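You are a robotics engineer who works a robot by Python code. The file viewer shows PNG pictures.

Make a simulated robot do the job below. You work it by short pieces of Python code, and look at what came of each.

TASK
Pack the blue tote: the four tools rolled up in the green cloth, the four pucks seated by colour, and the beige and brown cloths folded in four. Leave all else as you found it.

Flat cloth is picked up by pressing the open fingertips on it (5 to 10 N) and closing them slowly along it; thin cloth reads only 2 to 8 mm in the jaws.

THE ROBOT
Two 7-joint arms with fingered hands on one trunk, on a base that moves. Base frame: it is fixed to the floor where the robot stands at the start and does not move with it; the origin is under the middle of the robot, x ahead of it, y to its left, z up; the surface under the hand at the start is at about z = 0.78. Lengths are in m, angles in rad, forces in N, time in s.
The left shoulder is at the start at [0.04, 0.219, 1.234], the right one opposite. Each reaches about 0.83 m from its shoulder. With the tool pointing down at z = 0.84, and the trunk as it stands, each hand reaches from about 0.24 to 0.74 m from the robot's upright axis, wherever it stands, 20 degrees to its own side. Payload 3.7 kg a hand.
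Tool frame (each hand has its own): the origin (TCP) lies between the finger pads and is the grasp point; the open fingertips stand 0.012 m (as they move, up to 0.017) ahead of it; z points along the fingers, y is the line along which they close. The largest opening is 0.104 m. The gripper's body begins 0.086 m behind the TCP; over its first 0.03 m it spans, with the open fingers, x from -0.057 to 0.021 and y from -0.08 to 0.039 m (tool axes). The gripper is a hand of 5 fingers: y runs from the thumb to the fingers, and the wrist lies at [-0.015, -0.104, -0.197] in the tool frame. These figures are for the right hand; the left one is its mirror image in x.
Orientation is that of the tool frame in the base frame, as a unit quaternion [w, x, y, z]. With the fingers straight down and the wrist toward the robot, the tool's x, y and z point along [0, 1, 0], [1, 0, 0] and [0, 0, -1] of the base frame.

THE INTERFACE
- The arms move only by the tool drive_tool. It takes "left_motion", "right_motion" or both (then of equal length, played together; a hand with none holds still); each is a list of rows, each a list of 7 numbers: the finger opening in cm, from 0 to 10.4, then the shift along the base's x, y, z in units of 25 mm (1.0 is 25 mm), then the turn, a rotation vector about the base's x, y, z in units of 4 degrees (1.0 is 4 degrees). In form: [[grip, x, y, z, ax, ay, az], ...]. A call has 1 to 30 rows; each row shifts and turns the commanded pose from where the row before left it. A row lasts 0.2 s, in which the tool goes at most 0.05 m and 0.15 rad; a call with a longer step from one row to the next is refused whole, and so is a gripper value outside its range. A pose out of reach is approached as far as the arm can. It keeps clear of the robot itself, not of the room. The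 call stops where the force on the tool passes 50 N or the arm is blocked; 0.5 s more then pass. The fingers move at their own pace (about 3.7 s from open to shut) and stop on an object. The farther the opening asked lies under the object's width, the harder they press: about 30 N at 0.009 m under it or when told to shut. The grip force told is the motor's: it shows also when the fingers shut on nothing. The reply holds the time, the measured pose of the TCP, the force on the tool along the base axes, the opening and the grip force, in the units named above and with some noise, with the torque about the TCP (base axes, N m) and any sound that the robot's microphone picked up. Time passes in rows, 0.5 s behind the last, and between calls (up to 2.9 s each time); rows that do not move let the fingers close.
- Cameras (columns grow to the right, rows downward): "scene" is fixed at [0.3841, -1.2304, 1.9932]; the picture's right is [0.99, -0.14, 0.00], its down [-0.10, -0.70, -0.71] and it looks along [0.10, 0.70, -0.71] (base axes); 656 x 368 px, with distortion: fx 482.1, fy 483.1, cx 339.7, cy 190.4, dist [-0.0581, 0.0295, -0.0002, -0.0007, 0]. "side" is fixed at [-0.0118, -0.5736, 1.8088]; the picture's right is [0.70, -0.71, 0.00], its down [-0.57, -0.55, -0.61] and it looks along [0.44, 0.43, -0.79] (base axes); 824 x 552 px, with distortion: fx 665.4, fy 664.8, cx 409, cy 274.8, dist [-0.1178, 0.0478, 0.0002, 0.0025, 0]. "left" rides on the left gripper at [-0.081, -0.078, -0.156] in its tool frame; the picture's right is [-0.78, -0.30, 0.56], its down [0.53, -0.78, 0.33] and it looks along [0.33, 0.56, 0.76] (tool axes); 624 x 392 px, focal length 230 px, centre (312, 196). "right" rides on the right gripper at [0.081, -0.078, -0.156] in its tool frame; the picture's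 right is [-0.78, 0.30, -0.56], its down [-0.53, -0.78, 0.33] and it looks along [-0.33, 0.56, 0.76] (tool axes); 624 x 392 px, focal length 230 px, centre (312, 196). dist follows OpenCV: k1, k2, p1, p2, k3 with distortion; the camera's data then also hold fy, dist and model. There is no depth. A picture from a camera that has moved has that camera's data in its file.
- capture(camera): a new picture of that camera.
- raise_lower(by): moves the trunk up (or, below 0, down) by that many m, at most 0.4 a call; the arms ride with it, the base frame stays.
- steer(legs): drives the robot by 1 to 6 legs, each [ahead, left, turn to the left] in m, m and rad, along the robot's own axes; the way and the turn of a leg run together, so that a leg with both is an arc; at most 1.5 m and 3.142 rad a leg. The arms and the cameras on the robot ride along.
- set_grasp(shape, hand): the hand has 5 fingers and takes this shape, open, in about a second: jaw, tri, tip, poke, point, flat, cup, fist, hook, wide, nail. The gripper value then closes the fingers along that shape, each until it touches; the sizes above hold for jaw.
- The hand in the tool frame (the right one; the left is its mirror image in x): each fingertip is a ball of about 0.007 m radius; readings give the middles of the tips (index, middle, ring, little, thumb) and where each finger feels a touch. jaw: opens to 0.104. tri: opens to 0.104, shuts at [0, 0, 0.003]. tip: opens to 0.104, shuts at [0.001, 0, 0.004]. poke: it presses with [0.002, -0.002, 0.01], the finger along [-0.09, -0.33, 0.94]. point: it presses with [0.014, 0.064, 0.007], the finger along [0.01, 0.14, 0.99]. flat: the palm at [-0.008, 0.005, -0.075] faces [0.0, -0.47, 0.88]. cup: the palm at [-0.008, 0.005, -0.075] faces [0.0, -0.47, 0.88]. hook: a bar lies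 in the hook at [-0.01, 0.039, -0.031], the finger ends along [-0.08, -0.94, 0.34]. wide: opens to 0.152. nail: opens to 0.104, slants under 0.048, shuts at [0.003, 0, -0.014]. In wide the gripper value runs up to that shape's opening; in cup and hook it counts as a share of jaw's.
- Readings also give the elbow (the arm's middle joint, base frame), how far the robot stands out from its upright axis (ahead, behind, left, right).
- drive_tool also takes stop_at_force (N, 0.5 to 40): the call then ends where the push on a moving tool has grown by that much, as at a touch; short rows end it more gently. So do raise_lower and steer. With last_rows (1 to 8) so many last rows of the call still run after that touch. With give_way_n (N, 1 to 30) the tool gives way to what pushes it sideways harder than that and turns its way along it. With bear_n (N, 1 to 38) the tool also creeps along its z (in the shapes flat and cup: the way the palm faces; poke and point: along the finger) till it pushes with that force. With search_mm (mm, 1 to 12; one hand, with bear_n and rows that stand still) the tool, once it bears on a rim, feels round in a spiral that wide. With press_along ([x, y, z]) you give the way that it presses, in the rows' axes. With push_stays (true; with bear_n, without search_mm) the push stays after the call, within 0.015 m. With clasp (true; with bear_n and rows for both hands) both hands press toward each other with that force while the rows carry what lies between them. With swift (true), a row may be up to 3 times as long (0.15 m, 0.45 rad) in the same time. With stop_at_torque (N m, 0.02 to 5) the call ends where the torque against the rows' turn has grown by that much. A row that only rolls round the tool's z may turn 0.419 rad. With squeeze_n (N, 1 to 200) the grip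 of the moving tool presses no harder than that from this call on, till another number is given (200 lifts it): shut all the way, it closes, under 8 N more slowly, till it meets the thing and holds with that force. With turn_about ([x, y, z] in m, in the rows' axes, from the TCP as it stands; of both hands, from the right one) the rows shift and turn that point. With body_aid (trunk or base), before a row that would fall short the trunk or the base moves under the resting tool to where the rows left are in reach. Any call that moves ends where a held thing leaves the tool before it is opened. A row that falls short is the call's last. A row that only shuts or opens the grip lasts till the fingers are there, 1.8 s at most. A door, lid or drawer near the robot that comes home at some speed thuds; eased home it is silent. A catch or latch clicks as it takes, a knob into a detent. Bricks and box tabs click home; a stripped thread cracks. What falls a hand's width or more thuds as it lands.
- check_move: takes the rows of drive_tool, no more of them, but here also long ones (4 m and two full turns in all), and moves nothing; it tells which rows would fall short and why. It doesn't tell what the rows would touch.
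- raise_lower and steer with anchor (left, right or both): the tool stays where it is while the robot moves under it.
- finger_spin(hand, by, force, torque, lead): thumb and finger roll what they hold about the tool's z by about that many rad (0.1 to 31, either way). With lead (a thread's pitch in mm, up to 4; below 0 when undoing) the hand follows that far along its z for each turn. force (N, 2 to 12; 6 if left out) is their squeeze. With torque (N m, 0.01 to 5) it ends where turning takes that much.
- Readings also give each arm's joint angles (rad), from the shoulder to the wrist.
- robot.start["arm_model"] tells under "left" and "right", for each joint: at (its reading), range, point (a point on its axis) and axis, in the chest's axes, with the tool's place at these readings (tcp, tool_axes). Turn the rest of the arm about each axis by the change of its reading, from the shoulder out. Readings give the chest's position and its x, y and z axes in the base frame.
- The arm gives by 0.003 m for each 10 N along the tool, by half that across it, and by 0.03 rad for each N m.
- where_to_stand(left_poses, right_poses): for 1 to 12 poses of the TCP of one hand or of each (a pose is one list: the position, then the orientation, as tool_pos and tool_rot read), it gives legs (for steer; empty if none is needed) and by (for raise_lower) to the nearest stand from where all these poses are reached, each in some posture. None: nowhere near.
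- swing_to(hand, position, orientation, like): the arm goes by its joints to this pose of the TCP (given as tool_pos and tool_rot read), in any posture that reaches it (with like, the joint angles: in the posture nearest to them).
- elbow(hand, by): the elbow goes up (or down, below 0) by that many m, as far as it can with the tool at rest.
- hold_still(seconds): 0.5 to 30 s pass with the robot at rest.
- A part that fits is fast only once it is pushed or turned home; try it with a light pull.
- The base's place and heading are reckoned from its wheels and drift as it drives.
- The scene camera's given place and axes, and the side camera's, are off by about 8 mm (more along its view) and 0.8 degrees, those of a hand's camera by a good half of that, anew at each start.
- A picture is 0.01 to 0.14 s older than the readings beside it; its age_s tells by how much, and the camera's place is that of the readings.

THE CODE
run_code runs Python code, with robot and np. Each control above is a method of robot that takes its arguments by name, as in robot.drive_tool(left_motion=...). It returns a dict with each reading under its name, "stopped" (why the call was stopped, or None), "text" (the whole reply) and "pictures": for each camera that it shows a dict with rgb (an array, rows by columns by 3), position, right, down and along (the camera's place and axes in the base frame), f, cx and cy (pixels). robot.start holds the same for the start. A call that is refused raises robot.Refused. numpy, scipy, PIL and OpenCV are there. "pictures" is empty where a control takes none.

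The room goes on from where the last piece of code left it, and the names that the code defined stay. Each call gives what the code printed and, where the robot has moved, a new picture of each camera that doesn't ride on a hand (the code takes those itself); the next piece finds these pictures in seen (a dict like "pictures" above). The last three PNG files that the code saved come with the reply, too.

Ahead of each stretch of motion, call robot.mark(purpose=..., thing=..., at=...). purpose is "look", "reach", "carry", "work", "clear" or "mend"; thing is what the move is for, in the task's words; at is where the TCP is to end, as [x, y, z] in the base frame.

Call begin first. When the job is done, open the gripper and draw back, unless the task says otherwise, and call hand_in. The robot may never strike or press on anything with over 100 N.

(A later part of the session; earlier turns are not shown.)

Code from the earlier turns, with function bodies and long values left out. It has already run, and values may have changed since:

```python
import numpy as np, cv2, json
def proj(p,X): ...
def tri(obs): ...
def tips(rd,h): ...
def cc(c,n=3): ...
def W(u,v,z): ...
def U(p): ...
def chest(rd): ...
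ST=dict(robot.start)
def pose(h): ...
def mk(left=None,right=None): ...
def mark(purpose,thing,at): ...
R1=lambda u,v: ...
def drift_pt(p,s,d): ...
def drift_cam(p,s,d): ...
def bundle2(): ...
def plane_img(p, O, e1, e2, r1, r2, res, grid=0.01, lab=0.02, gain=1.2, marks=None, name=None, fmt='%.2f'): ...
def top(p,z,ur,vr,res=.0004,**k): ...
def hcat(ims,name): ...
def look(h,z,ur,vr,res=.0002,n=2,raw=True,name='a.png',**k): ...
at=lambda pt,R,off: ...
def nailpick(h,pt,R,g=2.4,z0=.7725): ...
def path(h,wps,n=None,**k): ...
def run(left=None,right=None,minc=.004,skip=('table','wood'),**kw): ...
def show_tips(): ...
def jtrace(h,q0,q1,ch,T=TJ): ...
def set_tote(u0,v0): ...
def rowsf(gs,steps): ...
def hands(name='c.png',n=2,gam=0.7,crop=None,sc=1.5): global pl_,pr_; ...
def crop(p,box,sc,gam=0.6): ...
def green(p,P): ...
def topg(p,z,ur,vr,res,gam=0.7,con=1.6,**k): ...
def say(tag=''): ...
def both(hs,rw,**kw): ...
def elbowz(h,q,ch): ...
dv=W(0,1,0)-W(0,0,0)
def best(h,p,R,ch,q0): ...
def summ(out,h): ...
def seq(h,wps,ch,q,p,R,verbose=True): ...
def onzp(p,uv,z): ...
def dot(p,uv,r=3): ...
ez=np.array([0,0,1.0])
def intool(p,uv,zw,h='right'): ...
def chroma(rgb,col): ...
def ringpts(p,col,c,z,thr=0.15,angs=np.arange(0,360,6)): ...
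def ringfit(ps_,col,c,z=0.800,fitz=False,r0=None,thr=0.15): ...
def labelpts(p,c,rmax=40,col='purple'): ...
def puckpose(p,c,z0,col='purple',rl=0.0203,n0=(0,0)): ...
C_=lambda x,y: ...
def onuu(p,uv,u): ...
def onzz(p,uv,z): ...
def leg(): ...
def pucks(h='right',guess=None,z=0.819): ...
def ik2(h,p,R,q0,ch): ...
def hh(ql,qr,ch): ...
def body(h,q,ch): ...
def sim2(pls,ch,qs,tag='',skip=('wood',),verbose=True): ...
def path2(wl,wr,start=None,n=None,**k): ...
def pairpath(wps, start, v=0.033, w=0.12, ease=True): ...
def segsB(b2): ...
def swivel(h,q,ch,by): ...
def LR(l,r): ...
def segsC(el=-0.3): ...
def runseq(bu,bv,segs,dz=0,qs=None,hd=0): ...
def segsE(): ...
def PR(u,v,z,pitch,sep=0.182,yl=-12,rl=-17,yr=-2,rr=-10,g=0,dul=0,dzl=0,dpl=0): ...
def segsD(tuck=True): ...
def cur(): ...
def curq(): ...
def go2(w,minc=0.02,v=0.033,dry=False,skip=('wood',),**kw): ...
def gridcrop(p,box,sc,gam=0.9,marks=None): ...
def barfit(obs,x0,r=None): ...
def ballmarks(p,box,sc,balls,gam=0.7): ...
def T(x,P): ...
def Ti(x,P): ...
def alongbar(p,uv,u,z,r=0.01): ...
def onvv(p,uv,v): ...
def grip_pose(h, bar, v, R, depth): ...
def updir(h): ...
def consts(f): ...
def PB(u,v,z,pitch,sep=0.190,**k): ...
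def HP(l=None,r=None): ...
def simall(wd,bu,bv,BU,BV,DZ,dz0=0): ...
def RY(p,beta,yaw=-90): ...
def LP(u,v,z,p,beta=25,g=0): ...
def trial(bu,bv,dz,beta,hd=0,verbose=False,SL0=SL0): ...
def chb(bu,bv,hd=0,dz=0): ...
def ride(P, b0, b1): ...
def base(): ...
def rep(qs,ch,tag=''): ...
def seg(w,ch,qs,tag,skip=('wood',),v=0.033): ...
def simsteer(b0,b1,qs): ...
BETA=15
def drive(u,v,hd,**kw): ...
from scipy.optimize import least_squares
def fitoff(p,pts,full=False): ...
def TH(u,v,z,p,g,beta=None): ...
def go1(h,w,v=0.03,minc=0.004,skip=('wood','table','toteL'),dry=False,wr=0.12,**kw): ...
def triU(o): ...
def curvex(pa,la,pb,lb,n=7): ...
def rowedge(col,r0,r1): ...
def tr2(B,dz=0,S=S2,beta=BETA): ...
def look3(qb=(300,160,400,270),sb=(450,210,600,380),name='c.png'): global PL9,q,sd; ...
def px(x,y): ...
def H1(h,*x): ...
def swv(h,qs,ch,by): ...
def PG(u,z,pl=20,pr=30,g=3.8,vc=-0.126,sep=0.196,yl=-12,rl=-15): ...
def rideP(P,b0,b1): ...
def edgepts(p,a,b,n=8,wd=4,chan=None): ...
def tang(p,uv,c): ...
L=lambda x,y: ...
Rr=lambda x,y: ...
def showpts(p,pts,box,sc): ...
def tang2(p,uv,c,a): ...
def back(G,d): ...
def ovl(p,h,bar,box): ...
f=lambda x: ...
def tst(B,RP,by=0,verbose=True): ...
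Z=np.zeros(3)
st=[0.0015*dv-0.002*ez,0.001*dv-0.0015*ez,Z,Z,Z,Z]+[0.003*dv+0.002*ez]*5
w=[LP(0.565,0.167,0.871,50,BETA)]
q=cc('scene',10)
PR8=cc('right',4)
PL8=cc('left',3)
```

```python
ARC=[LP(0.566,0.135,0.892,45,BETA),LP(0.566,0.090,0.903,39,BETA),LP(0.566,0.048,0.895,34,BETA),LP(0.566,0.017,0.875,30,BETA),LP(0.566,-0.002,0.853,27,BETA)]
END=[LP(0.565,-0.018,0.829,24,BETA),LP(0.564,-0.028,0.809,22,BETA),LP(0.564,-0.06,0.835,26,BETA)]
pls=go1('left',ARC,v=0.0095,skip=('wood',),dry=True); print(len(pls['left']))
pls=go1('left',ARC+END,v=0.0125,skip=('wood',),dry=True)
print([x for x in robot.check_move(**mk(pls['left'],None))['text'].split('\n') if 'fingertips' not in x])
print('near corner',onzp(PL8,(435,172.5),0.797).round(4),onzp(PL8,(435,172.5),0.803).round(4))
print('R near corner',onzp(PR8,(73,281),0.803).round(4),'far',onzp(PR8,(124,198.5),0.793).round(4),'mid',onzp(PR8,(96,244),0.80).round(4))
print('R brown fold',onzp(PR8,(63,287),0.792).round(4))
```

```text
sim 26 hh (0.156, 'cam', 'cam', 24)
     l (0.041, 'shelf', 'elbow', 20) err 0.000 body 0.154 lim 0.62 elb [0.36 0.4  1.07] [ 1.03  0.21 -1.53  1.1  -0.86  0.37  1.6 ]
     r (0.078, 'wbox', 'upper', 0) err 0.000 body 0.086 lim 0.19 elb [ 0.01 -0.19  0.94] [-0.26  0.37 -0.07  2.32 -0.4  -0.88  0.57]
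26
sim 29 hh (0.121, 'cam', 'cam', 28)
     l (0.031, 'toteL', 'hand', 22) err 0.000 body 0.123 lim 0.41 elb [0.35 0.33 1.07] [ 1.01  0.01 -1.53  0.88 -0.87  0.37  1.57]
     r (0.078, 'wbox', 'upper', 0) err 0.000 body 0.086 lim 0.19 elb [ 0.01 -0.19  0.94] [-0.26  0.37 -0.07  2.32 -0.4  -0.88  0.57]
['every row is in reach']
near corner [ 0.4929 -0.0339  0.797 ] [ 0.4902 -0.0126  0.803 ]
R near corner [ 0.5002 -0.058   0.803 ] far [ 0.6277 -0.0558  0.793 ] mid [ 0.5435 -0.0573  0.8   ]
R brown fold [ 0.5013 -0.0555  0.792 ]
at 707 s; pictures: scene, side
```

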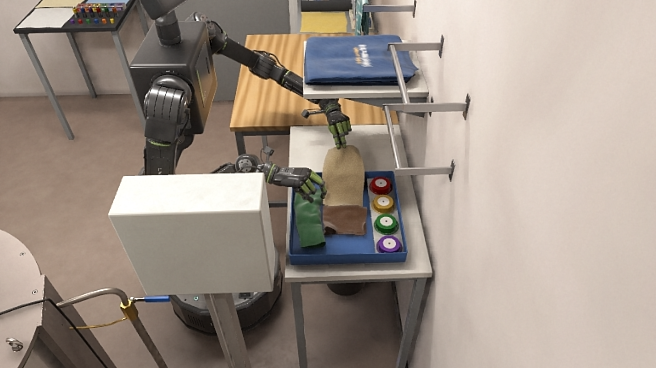

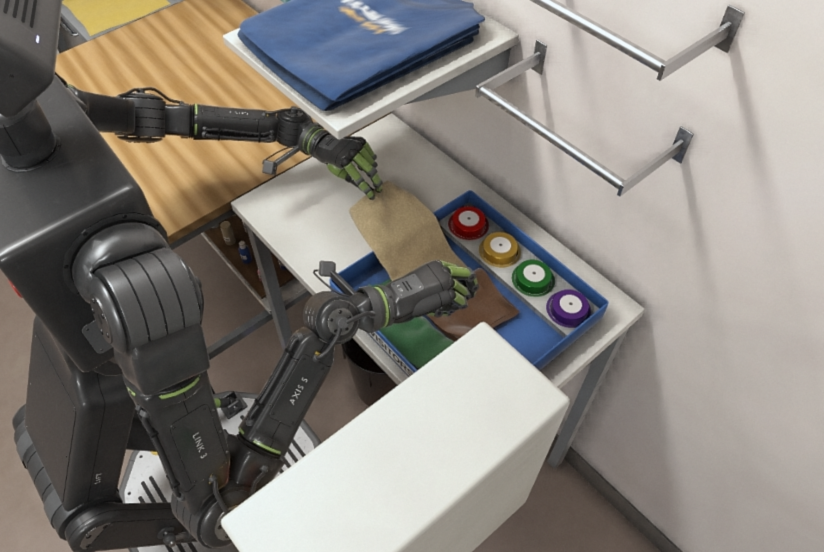

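```python
mark('work','beige cloth',W(0.564,-0.028,0.81))
go1('left',ARC,v=0.0095,skip=('wood',),minc=0.02)
q=cc('scene',10);sd=cc('side',6);PL9=cc('left',4);PR9=cc('right',4)
hcat([gridcrop(sd,(365,185,500,320),5,gam=0.5),gridcrop(q,(310,140,380,240),7,gam=0.5),gridcrop(PL9,(250,150,540,392),2.6,gam=0.6)],'c.png')
hcat([gridcrop(PR9,(0,0,260,360),3.2,gam=0.7)],'d.png')
```

```text
sim 26 hh (0.156, 'cam', 'cam', 24)
     l (0.041, 'shelf', 'elbow', 20) err 0.000 body 0.154 lim 0.62 elb [0.36 0.4  1.07] [ 1.03  0.21 -1.53  1.1  -0.86  0.37  1.6 ]
     r (0.078, 'wbox', 'upper', 0) err 0.000 body 0.086 lim 0.19 elb [ 0.01 -0.19  0.94] [-0.26  0.37 -0.07  2.32 -0.4  -0.88  0.57]
t 712.0 stopped: None | base [0.0471, 0.1335, -0.101] chest z 1.2323
  left uvz [ 0.5659 -0.0023  0.8525] ypr [-90.2  27.4  14.8] F [0.1, 0.3, -0.5] w 0.0 gf 13.3 elb [0.36 0.4  1.07] q [ 1.03  0.23 -1.53  1.12 -0.83  0.37  1.57] (0.042, 'shelf', 'elbow')
  right uvz [ 0.4772 -0.1679  0.9548] ypr [ -8.1  38.  -10. ] F [0.0, -0.4, -0.3] w 0.0292 gf 0.1 elb [ 0.01 -0.19  0.94] q [-0.27  0.36 -0.07  2.34 -0.4  -0.89  0.56] (0.078, 'wbox', 'upper')
   {"left joints allow a turn about the tool's z of": [1.222, -3.491], 'stops so far': '1, the hardest at 52 N'}
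at 712 s; pictures: scene, side, c.png, d.png
```

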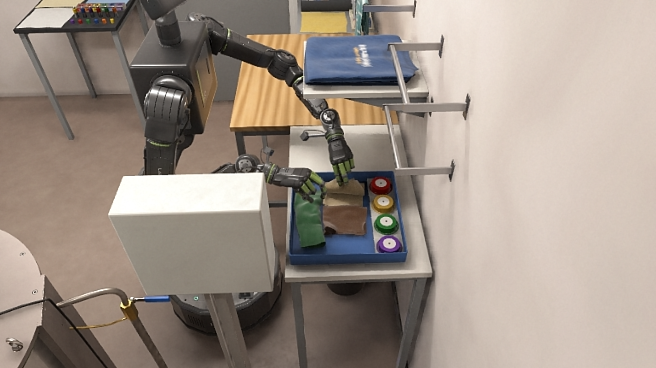

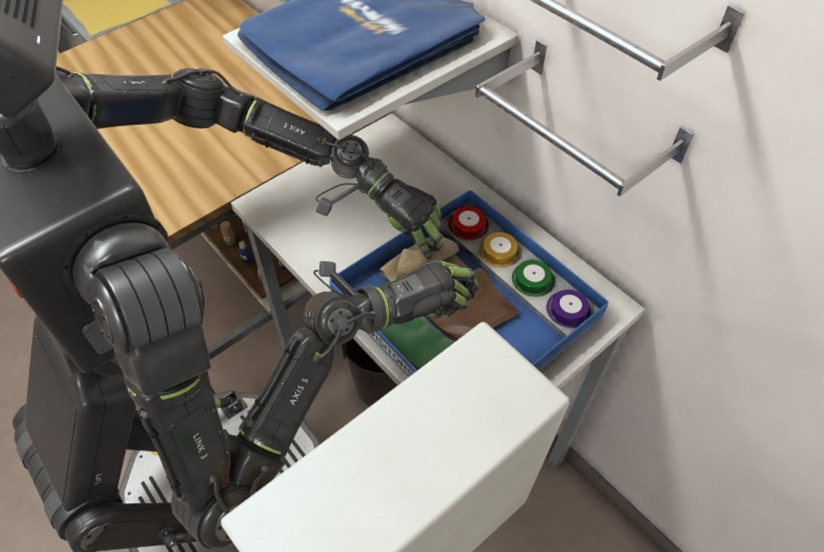

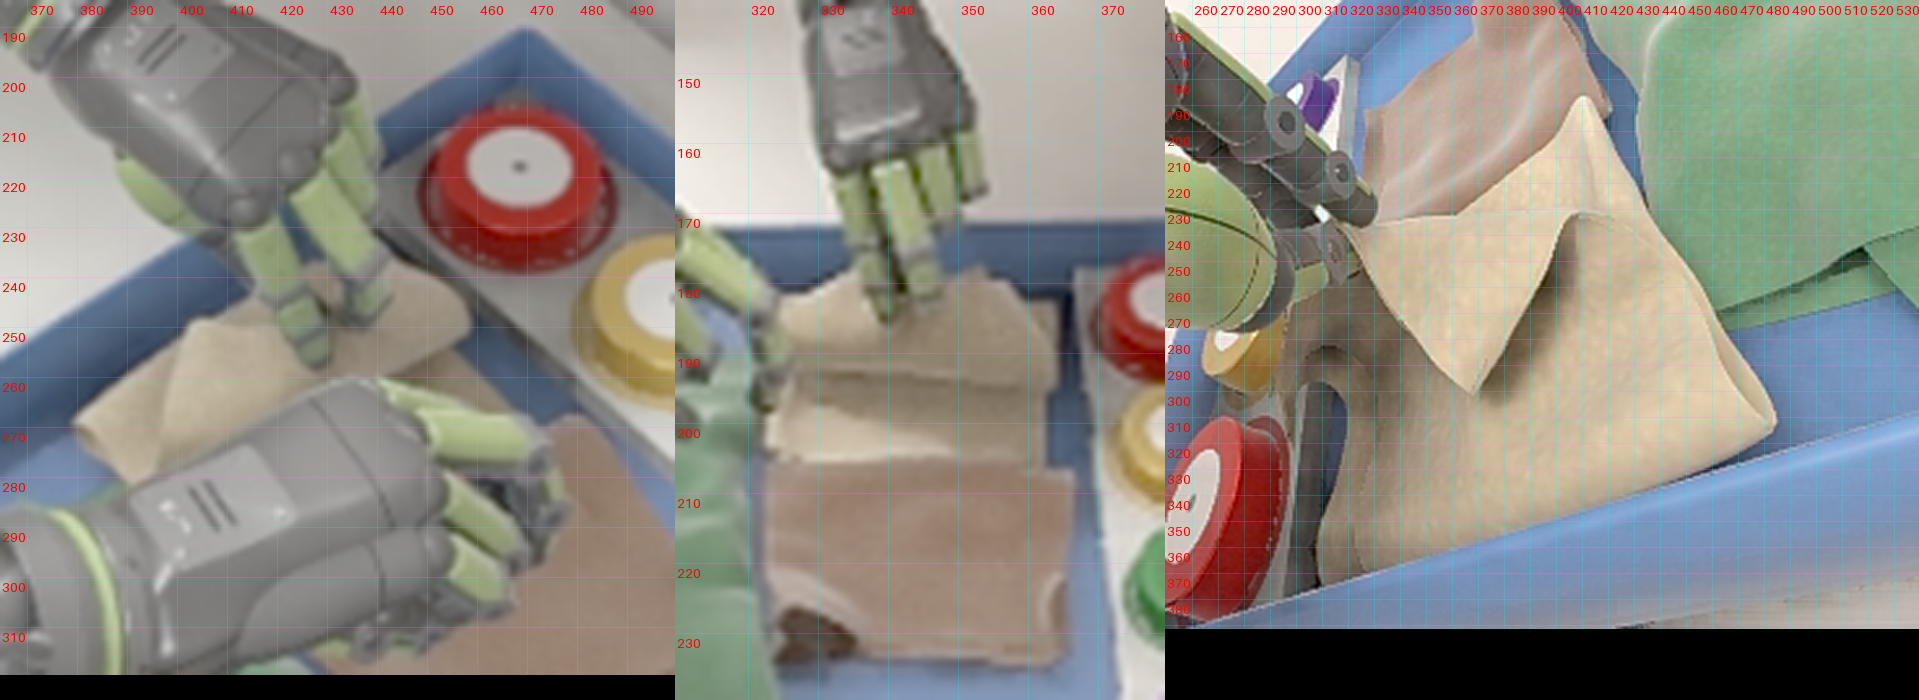

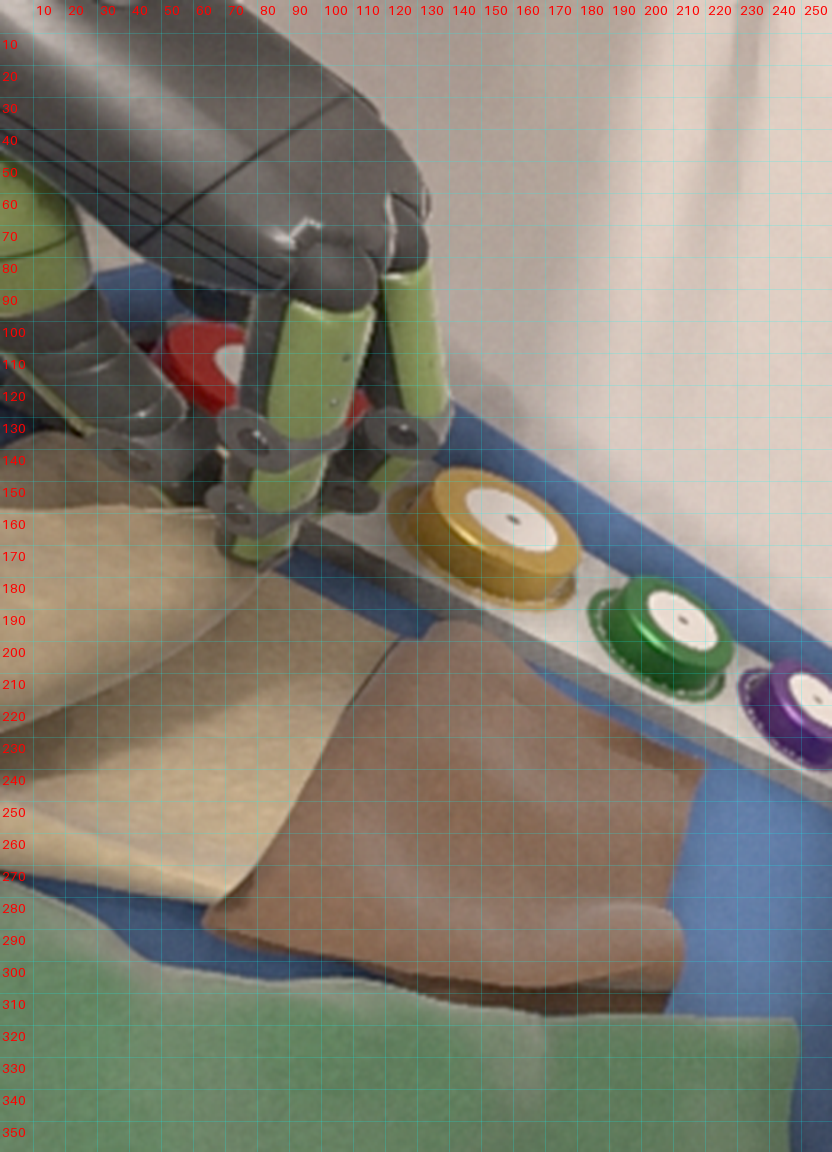

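```python
print('near-right corner',triU([(PL8,(435,172.5)),(PL9,(410.5,187))]),onzp(PL9,(410.5,187),0.797).round(4))
print('right edge',[onzp(PL9,uv,z).round(4) for uv,z in [((390,210),0.793),((365,231),0.790)]])
print('brown fold near corner',onzp(PL9,(421,190),0.788).round(4))
print('2nd fold near',onzp(PL9,(484,310),0.795).round(4),'far',onzp(PL9,(308,360),0.792).round(4))
print('near edge lower',onzp(PL9,(434,228),0.788).round(4))
print('fold near tri',triU([(PL9,(484,310)),(sd,(380,269))]))
print('flap tip',triU([(PL9,(369,300)),(sd,(403,249))]))
print('tips',[U(t).round(4) for t in tips(ST,'left')])
print('tips in right cam',[np.ravel(proj(PR9,t)).round(1) for t in tips(ST,'left')])
print('tips in scene',[np.ravel(proj(q,t)).round(1) for t in tips(ST,'left')])
```

```text
near-right corner (array([ 0.4978, -0.0555,  0.7916]), [0.0023, 0.0023]) [ 0.4983 -0.0492  0.797 ]
right edge [array([ 0.5262, -0.0451,  0.793 ]), array([ 0.5617, -0.0451,  0.79  ])]
brown fold near corner [ 0.4943 -0.0484  0.788 ]
2nd fold near [0.492  0.0627 0.795 ] far [0.6436 0.0528 0.792 ]
near edge lower [ 0.4986 -0.0041  0.788 ]
fold near tri (array([0.4978, 0.0586, 0.7886]), [0.0038, 0.0038])
flap tip (array([0.5479, 0.0466, 0.8198]), [0.0034, 0.0034])
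tips [array([ 0.5569, -0.0064,  0.8469]), array([ 0.5771, -0.0046,  0.8529]), array([0.574 , 0.0333, 0.9122]), array([0.5835, 0.0382, 0.9192]), array([0.5695, 0.0047, 0.8451])]
tips in right cam [array([ 59.6, 171.5]), array([ 74.2, 155. ]), array([48.2, 66.1]), array([52.4, 51.7]), array([ 50.7, 158.4])]
tips in scene [array([339.1, 183.8]), array([345.1, 182. ]), array([343.9, 161.4]), array([346.7, 158.8]), array([342.6, 181.8])]
at 712 s; pictures: none, as the robot has not moved
```

```python
w=[LP(0.565,-0.019,0.829,24,BETA),LP(0.5645,-0.029,0.8085,22,BETA)]
go1('left',w,v=0.007,skip=('wood',),minc=0.015,wr=0.05)
q=cc('scene',10);sd=cc('side',6);PL9=cc('left',4);PR9=cc('right',4)
hcat([gridcrop(sd,(365,185,500,320),5,gam=0.5),gridcrop(q,(310,140,380,240),7,gam=0.5),gridcrop(PL9,(250,150,540,392),2.6,gam=0.6)],'c.png')
hcat([gridcrop(PR9,(0,60,260,360),3.6,gam=0.7)],'d.png')
```

```text
sim 10 hh (0.147, 'cam', 'cam', 6)
     l (0.03, 'toteL', 'hand', 9) err 0.000 body 0.131 lim 0.46 elb [0.36 0.35 1.07] [ 1.02  0.06 -1.59  0.89 -0.86  0.37  1.57]
     r (0.076, 'wbox', 'upper', 0) err 0.000 body 0.086 lim 0.19 elb [ 0.01 -0.19  0.94] [-0.26  0.37 -0.07  2.33 -0.39 -0.89  0.57]
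t 714.4 stopped: None | base [0.0471, 0.1335, -0.101] chest z 1.2323
  left uvz [ 0.5648 -0.0295  0.8082] ypr [-90.1  22.   15.1] F [0.2, 0.6, -0.4] w 0.0 gf 12.7 elb [0.36 0.35 1.07] q [ 1.02  0.07 -1.61  0.92 -0.86  0.36  1.58] (0.032, 'toteL', 'hand')
  right uvz [ 0.4772 -0.1681  0.9548] ypr [ -8.1  38.  -10. ] F [0.3, -0.1, -0.2] w 0.0292 gf 0.0 elb [ 0.01 -0.19  0.94] q [-0.27  0.36 -0.07  2.34 -0.4  -0.89  0.56] (0.078, 'wbox', 'upper')
   {"left joints allow a turn about the tool's z of": [0.698, -2.443], 'stops so far': '1, the hardest at 52 N'}
at 715 s; pictures: scene, side, c.png, d.png
```

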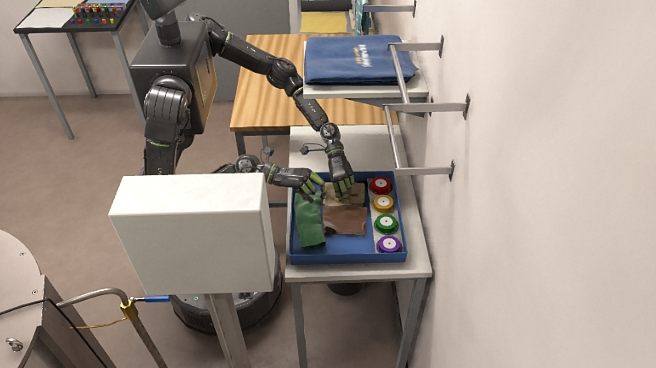

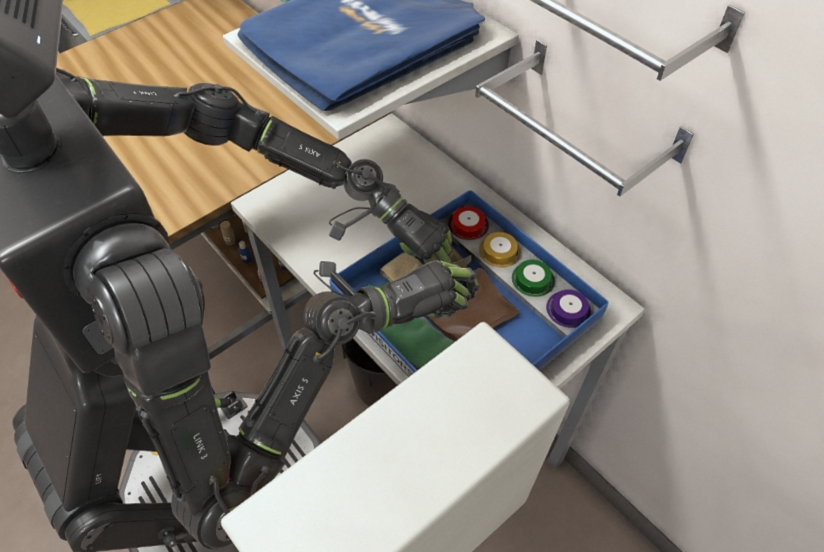

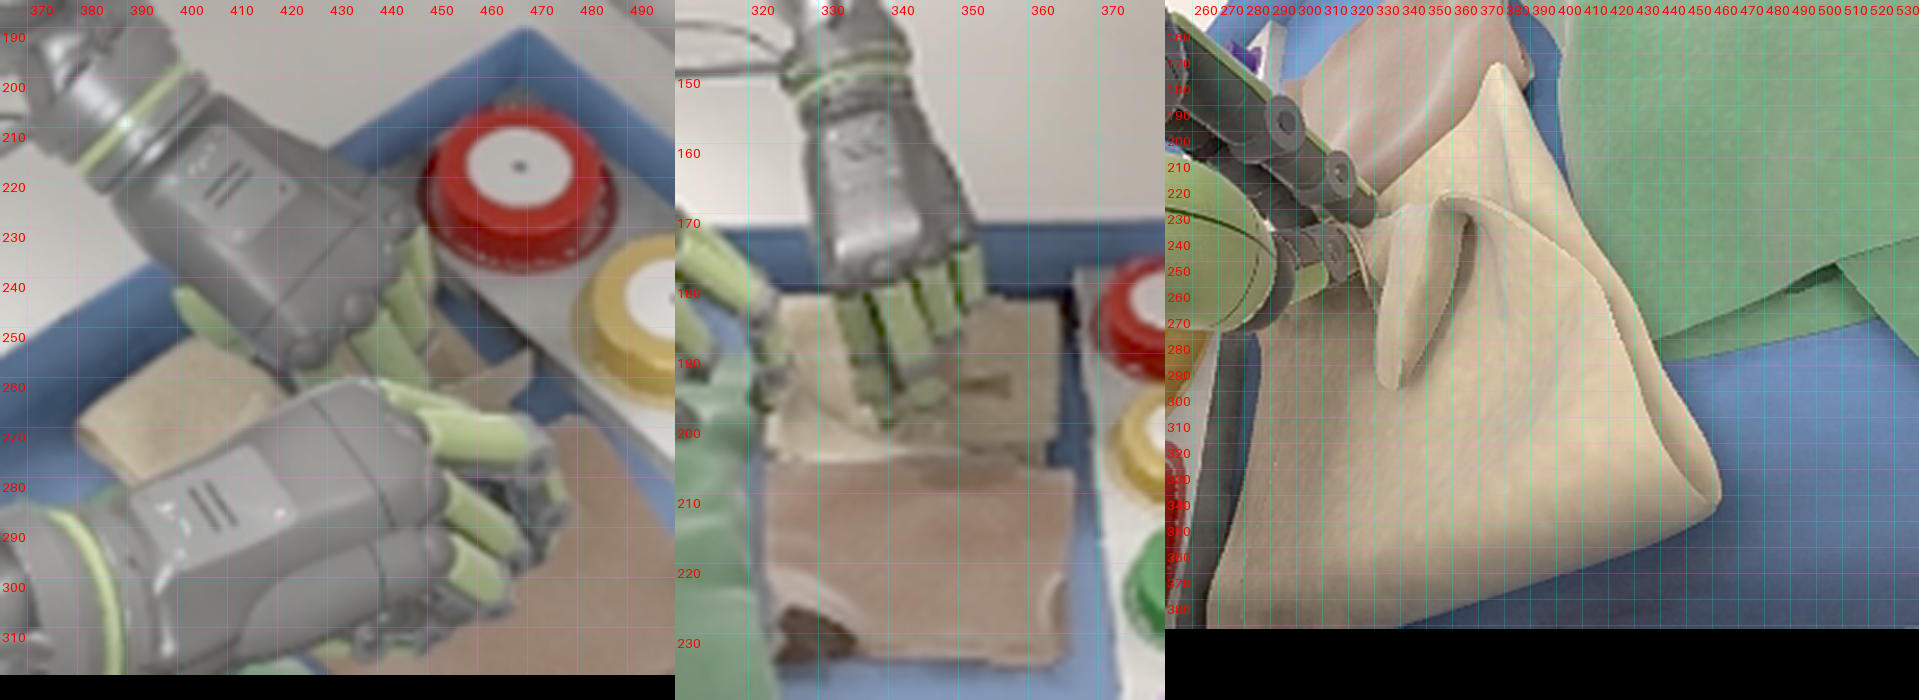

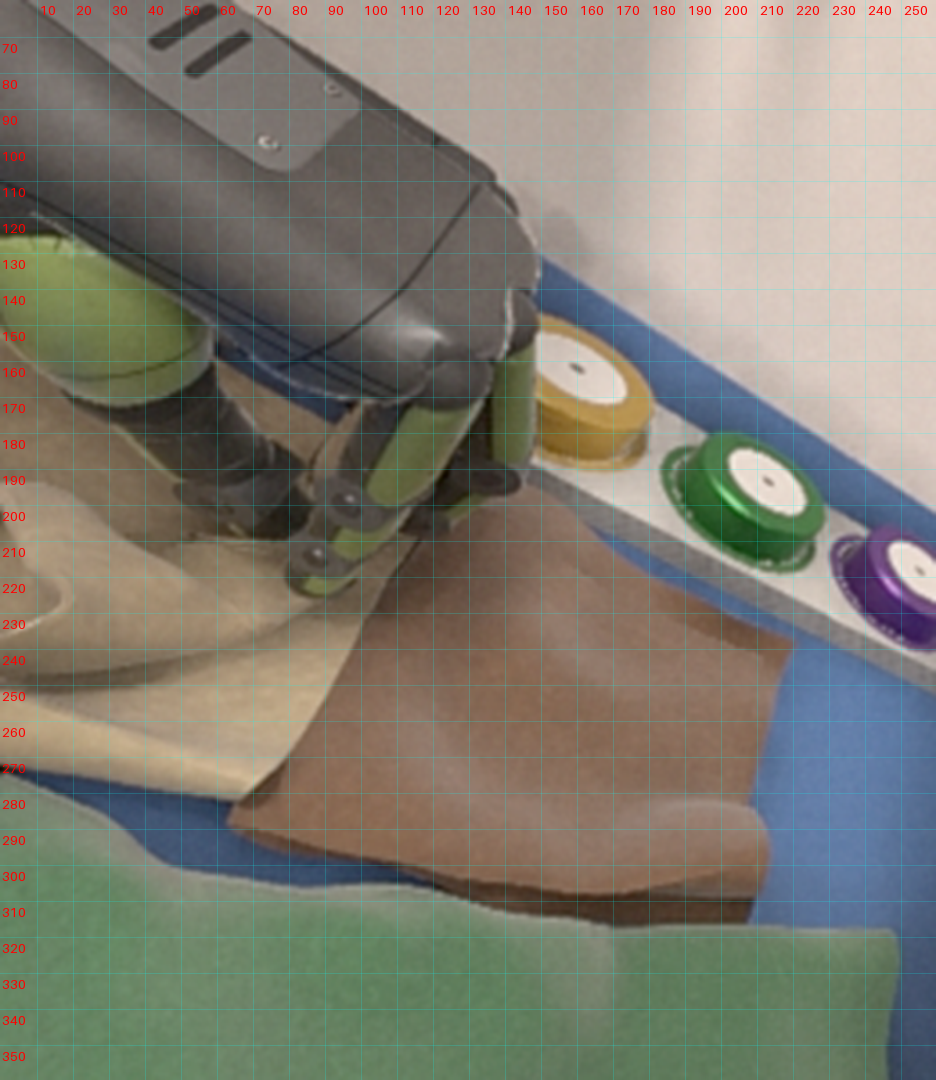

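```python
t0=U(tips(ST,'left')[4]); print(t0.round(4))
tv=[0,0,0,-0.001,-0.002,-0.004,-0.007,-0.011,-0.015,-0.019,-0.022,-0.024,-0.025]
tz=[0,0,0,0,0,0.0005,0.001,0.002,0.004,0.008,0.013,0.020,0.028]
tg=[0.6,1.1,1.6,2.1,2.6,3.0,3.0,3.0,3.0,3.0,3.0,3.0,3.0]
pl=[]
for i,(a,b,g) in enumerate(zip(tv,tz,tg)):
    p_,R_,_=TH(t0[0],t0[1]+a,t0[2]+b+0.0005,22+min(i,6)*0.7,g); pl.append((p_,R_,max(g,1.3)))
sim2({'left':pl,'right':[tuple(pose('right'))+(3.0,)]*len(pl)},chest(ST),curq(),'rel')
mark('clear','beige cloth',pl[-1][0])
run(left=pl,skip=('wood',))
q=cc('scene',10);sd=cc('side',6);PL9=cc('left',4);PR9=cc('right',4)
hcat([gridcrop(sd,(365,185,500,320),5,gam=0.5),gridcrop(q,(310,140,380,240),7,gam=0.5),gridcrop(PL9,(250,150,540,392),2.6,gam=0.6)],'c.png')
hcat([gridcrop(PR9,(0,60,260,360),3.6,gam=0.7)],'d.png')
```

```text
[ 0.5684 -0.0219  0.8015]
rel 13 hh (0.117, 'cam', 'cam', 12)
     l (0.031, 'toteL', 'hand', 0) err 0.000 body 0.116 lim 0.38 elb [0.36 0.33 1.07] [ 1.03 -0.   -1.54  0.86 -0.83  0.38  1.56]
     r (0.076, 'wbox', 'upper', 0) err 0.000 body 0.086 lim 0.19 elb [ 0.01 -0.19  0.94] [-0.26  0.37 -0.07  2.33 -0.39 -0.89  0.56]
t 717.6 stopped: None | base [0.0471, 0.1335, -0.101] chest z 1.2323
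  left uvz [ 0.5675 -0.0663  0.8417] ypr [-89.9  25.9  15. ] F [0.3, 0.7, -0.7] w 0.031 gf 0.0 elb [0.36 0.33 1.07] q [ 1.04  0.01 -1.57  0.89 -0.83  0.36  1.58] (0.041, 'shelf', 'elbow')
  right uvz [ 0.4772 -0.168   0.9548] ypr [-8.1 38.1 -9.9] F [0.1, -0.3, -0.2] w 0.0292 gf 0.1 elb [ 0.01 -0.19  0.94] q [-0.27  0.36 -0.07  2.34 -0.4  -0.89  0.56] (0.078, 'wbox', 'upper')
   {"left joints allow a turn about the tool's z of": [0.524, -2.269], 'stops so far': '1, the hardest at 52 N'}
at 718 s; pictures: scene, side, c.png, d.png
```

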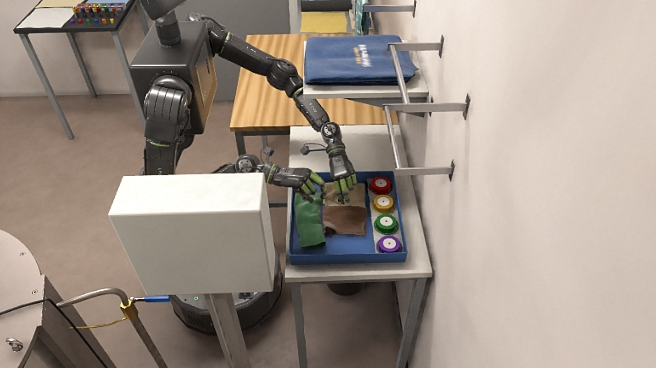

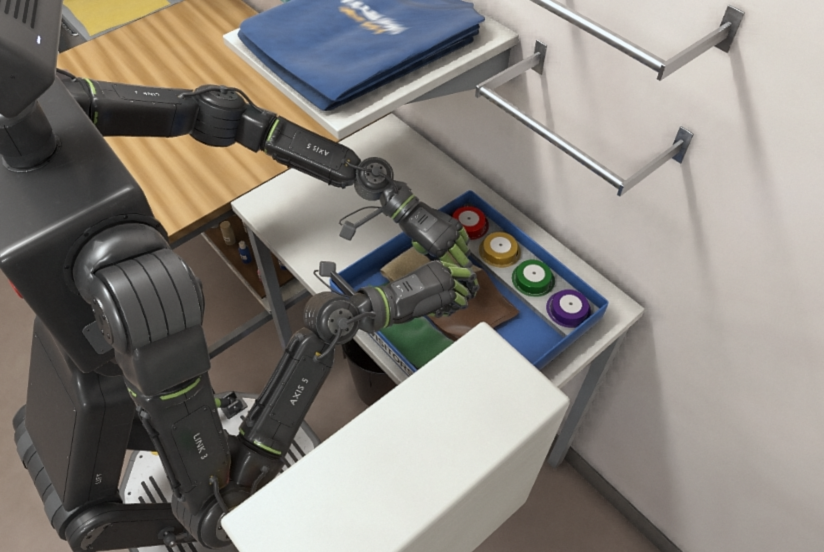

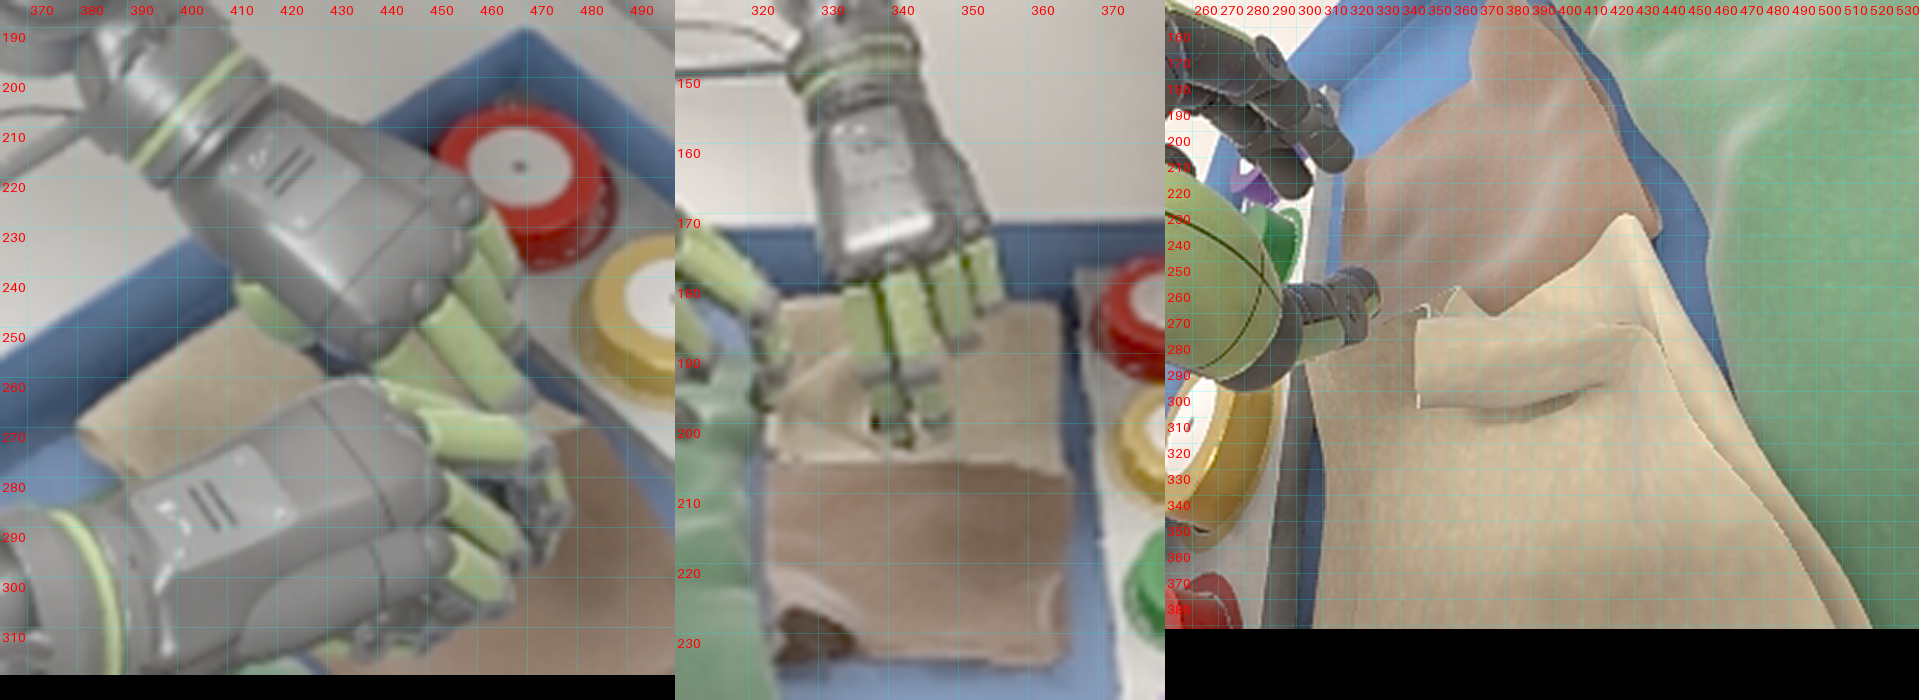

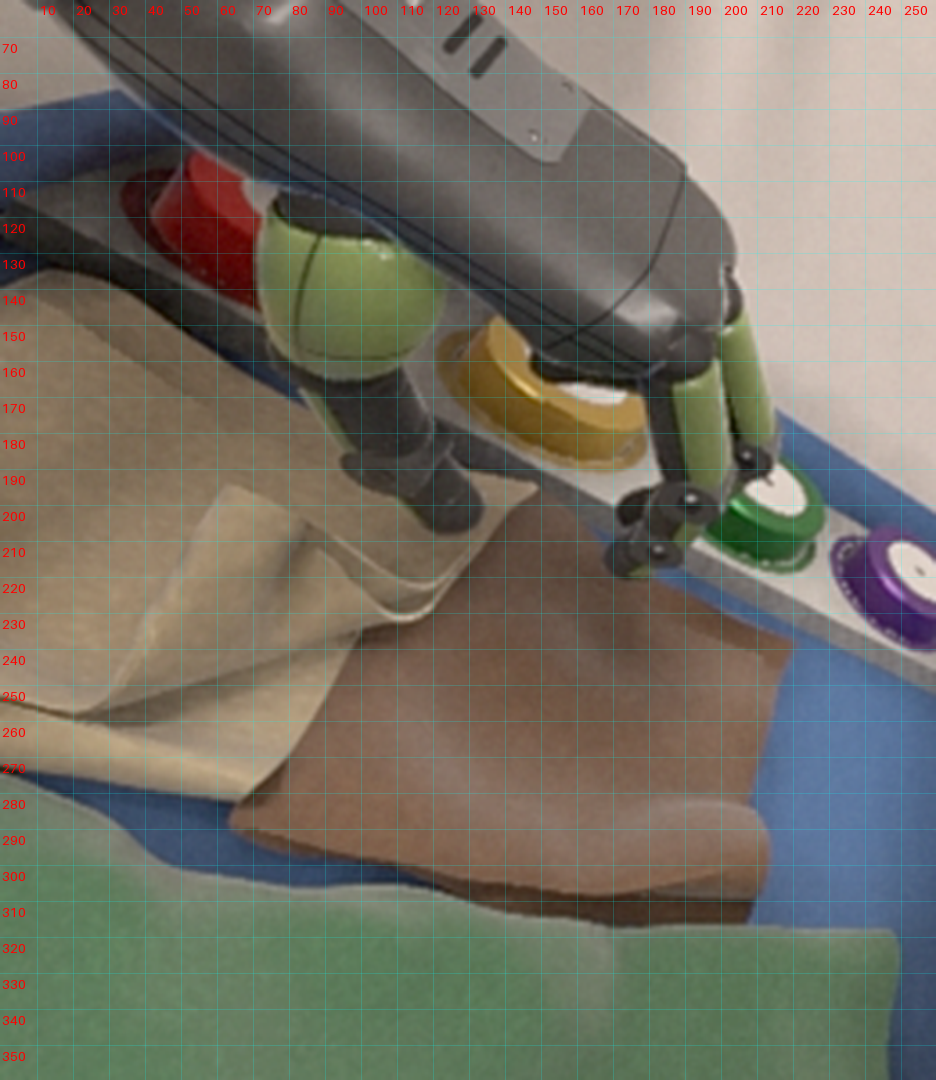

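```python
q=cc('scene',12);PL9=cc('left',6);PR9=cc('right',6)
hcat([gridcrop(PL9,(300,215,460,335),6.5,gam=0.7),gridcrop(PR9,(0,160,150,290),6,gam=0.6)],'c.png')
hcat([gridcrop(q,(315,175,372,212),20,gam=0.7)],'d.png')
```

```text
at 718 s; pictures: c.png, d.png
```

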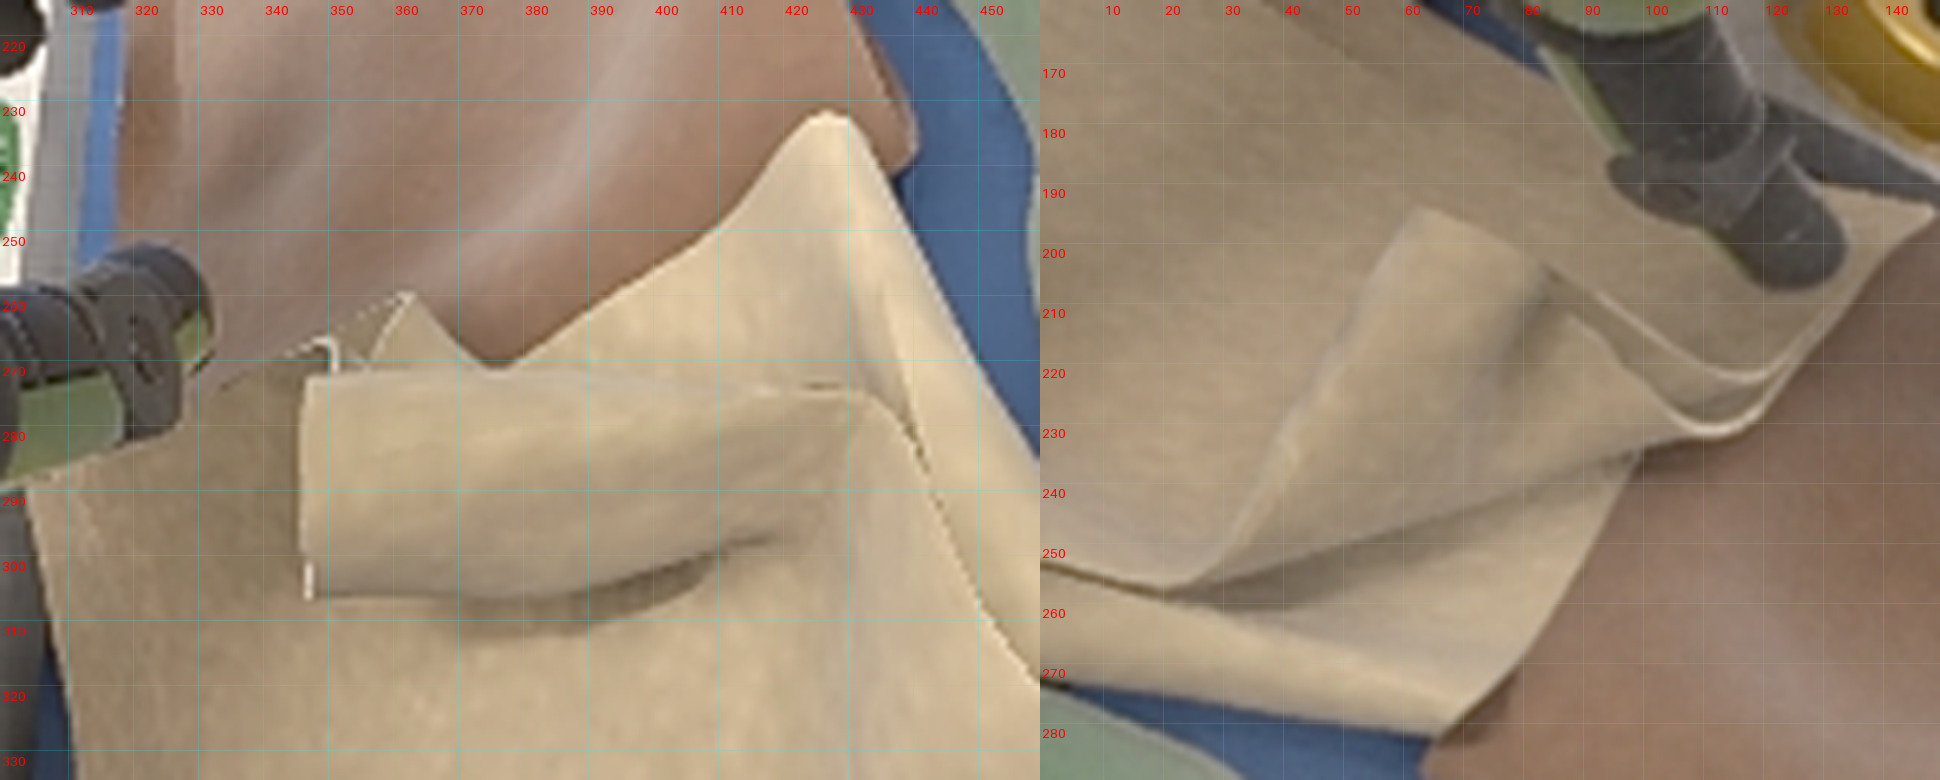

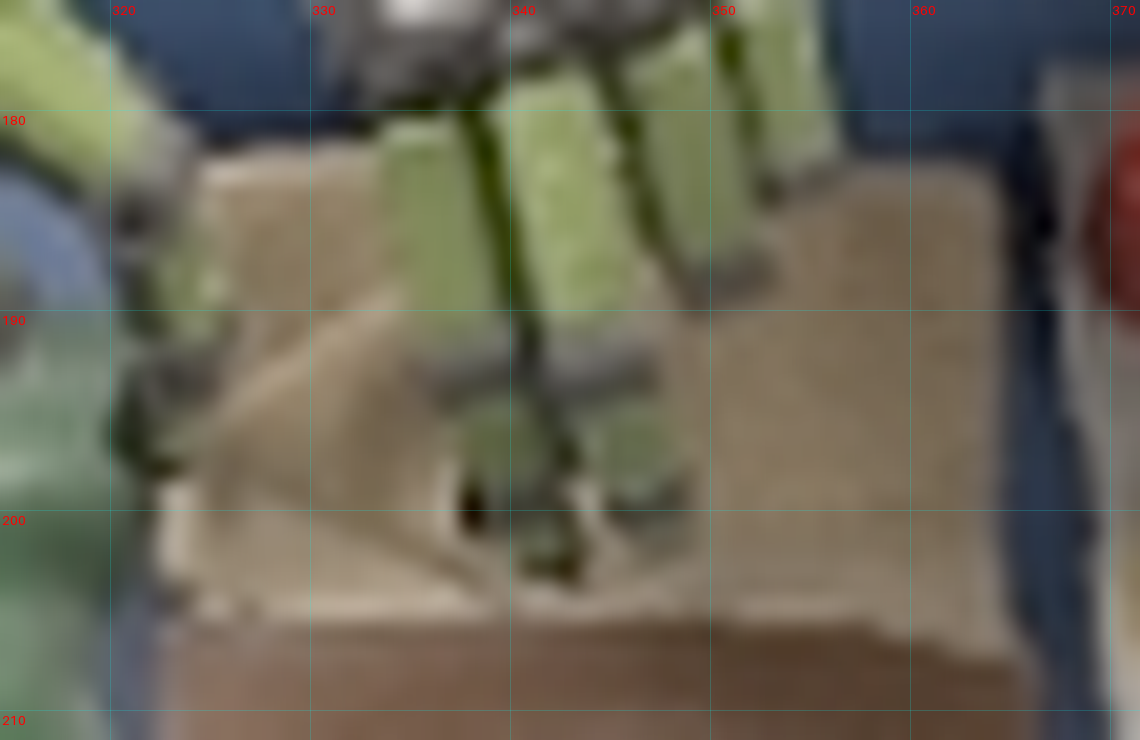

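```python
tl=tips(ST,'left'); print([U(t).round(4) for t in tl])
print('thumb in R',np.ravel(proj(PR9,tl[4])).round(1),'idx',np.ravel(proj(PR9,tl[0])).round(1))
obs=[(tl[4],(124,198.5)),(tl[0],(172,214.5))]
ln=[((427,232),(72,281.5)),((347,306.5),(63,194)),((362,260),(113,232))]
def shifted(d):
    p=dict(PR9); p['position']=np.array(PR9['position'])+d; return p
def res(d):
    p=shifted(d); r=[np.ravel(proj(p,X))-uv for X,uv in obs]
    for a,b in ln:
        X=tri([(PL9,a),(p,b)])[0]; r.append(np.ravel(proj(p,X))-b)
    return np.r_[np.concatenate(r),d*60]
r=least_squares(res,np.zeros(3)); print(r.x.round(4),r.fun.round(1)); PRs=shifted(r.x)
for n,a,b in [('tipA',(347,306.5),(63,194)),('B',(347,272),(84,203)),('hinge near',(434,275),(20,257)),('hinge right',(362,260),(113,232)),('low corner',(427,232),(72,281.5)),('far corner',(303,290),(148.5,194.5)),('tube mid',(400,302),(38,232))]:
    print(n,triU([(PL9,a),(PRs,b)]))
print('shadow',onzp(PL9,(380,312),0.787).round(4))
```

```text
[array([ 0.5594, -0.0893,  0.8459]), array([ 0.5775, -0.0863,  0.8499]), array([ 0.5779, -0.0338,  0.893 ]), array([ 0.5871, -0.0287,  0.9002]), array([ 0.5678, -0.0466,  0.8288])]
thumb in R [109.7 203. ] idx [162.4 217.3]
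[-0.001   0.0063 -0.0082] [-1.9  1.3  1.5 -0.4  0.8 -0.6  0.4 -0.4 -0.   0.  -0.1  0.4 -0.5]
tipA (array([ 0.5527, -0.0106,  0.8219]), [0.0004, 0.0004])
B (array([ 0.5424, -0.0259,  0.8304]), [0.0001, 0.0001])
hinge near (array([ 0.5035, -0.018 ,  0.8001]), [0.0008, 0.0008])
hinge right (array([ 0.5558, -0.0574,  0.7986]), [0.0, 0.0])
low corner (array([ 0.4999, -0.0524,  0.7929]), [0.0006, 0.0006])
far corner (array([ 0.6436, -0.0696,  0.7941]), [0.001, 0.001])
tube mid (array([ 0.532 , -0.0146,  0.7958]), [0.0006, 0.0006])
shadow [ 0.556  -0.0195  0.787 ]
at 718 s; pictures: none, as the robot has not moved
```

```python
G=5.4
app=[TH(0.579,-0.020,0.834,26,4.5),TH(0.576,0.010,0.822,26,G),TH(0.563,0.008,0.8095,26,G)]
stroke=[TH(0.551,-0.007,0.809,26,G),TH(0.544,-0.017,0.818,26,G),TH(0.534,-0.031,0.824,26,G),TH(0.522,-0.047,0.822,26,G),TH(0.513,-0.058,0.815,26,G)]
pls=go1('left',app+stroke,v=0.008,skip=('wood',),dry=True); print(len(pls['left']))
for w_ in app+stroke[:2]:
    P_,R_,g_=w_; print(U(P_+R_@np.array([-0.009,g_/200+0.007,0.004])).round(3))
```

```text
sim 25 hh (0.082, 'cam', 'cam', 24)
     l (0.037, 'shelf', 'elbow', 4) err 0.000 body 0.128 lim 0.40 elb [0.36 0.34 1.08] [ 1.07  0.02 -1.75  1.08 -0.86  0.14  1.73]
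     r (0.077, 'wbox', 'upper', 0) err 0.000 body 0.086 lim 0.19 elb [ 0.01 -0.19  0.94] [-0.26  0.37 -0.07  2.33 -0.39 -0.88  0.57]
25
[ 0.571 -0.075  0.856]
[ 0.568 -0.053  0.848]
[ 0.555 -0.055  0.836]
[ 0.543 -0.07   0.835]
[ 0.536 -0.08   0.844]
at 718 s; pictures: none, as the robot has not moved
```

```python
mark('mend','beige cloth',stroke[-1][0])
go1('left',app,v=0.008,skip=('wood',),minc=0.015)
print('thumb',U(tips(ST,'left')[4]).round(4))
PL10=cc('left',4);PR10=cc('right',4)
hcat([gridcrop(PL10,(270,170,470,340),4.8,gam=0.7),gridcrop(PR10,(0,120,200,300),4.6,gam=0.6)],'c.png')
```

```text
sim 11 hh (0.116, 'cam', 'cam', 0)
     l (0.037, 'shelf', 'elbow', 3) err 0.000 body 0.129 lim 0.40 elb [0.35 0.37 1.06] [ 0.99  0.13 -1.53  0.98 -0.83  0.38  1.52]
     r (0.077, 'wbox', 'upper', 0) err 0.000 body 0.086 lim 0.19 elb [ 0.01 -0.19  0.94] [-0.26  0.37 -0.07  2.33 -0.39 -0.88  0.57]
t 720.1 stopped: None | base [0.0471, 0.1335, -0.101] chest z 1.2323
  left uvz [ 0.5631 -0.0218  0.8267] ypr [-90.   25.8  15. ] F [0.3, 0.8, -0.4] w 0.0528 gf 0.1 elb [0.35 0.37 1.06] q [ 1.    0.14 -1.55  1.   -0.83  0.36  1.53] (0.041, 'toteL', 'hand')
  right uvz [ 0.4772 -0.168   0.9548] ypr [ -8.1  38.  -10. ] F [-0.1, -0.2, 0.1] w 0.0292 gf 0.1 elb [ 0.01 -0.19  0.94] q [-0.27  0.36 -0.07  2.34 -0.4  -0.89  0.56] (0.077, 'wbox', 'upper')
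   {"left joints allow a turn about the tool's z of": [0.873, -2.793], 'stops so far': '1, the hardest at 52 N'}
thumb [0.5638 0.0072 0.8091]
at 720 s; pictures: scene, side, c.png
```

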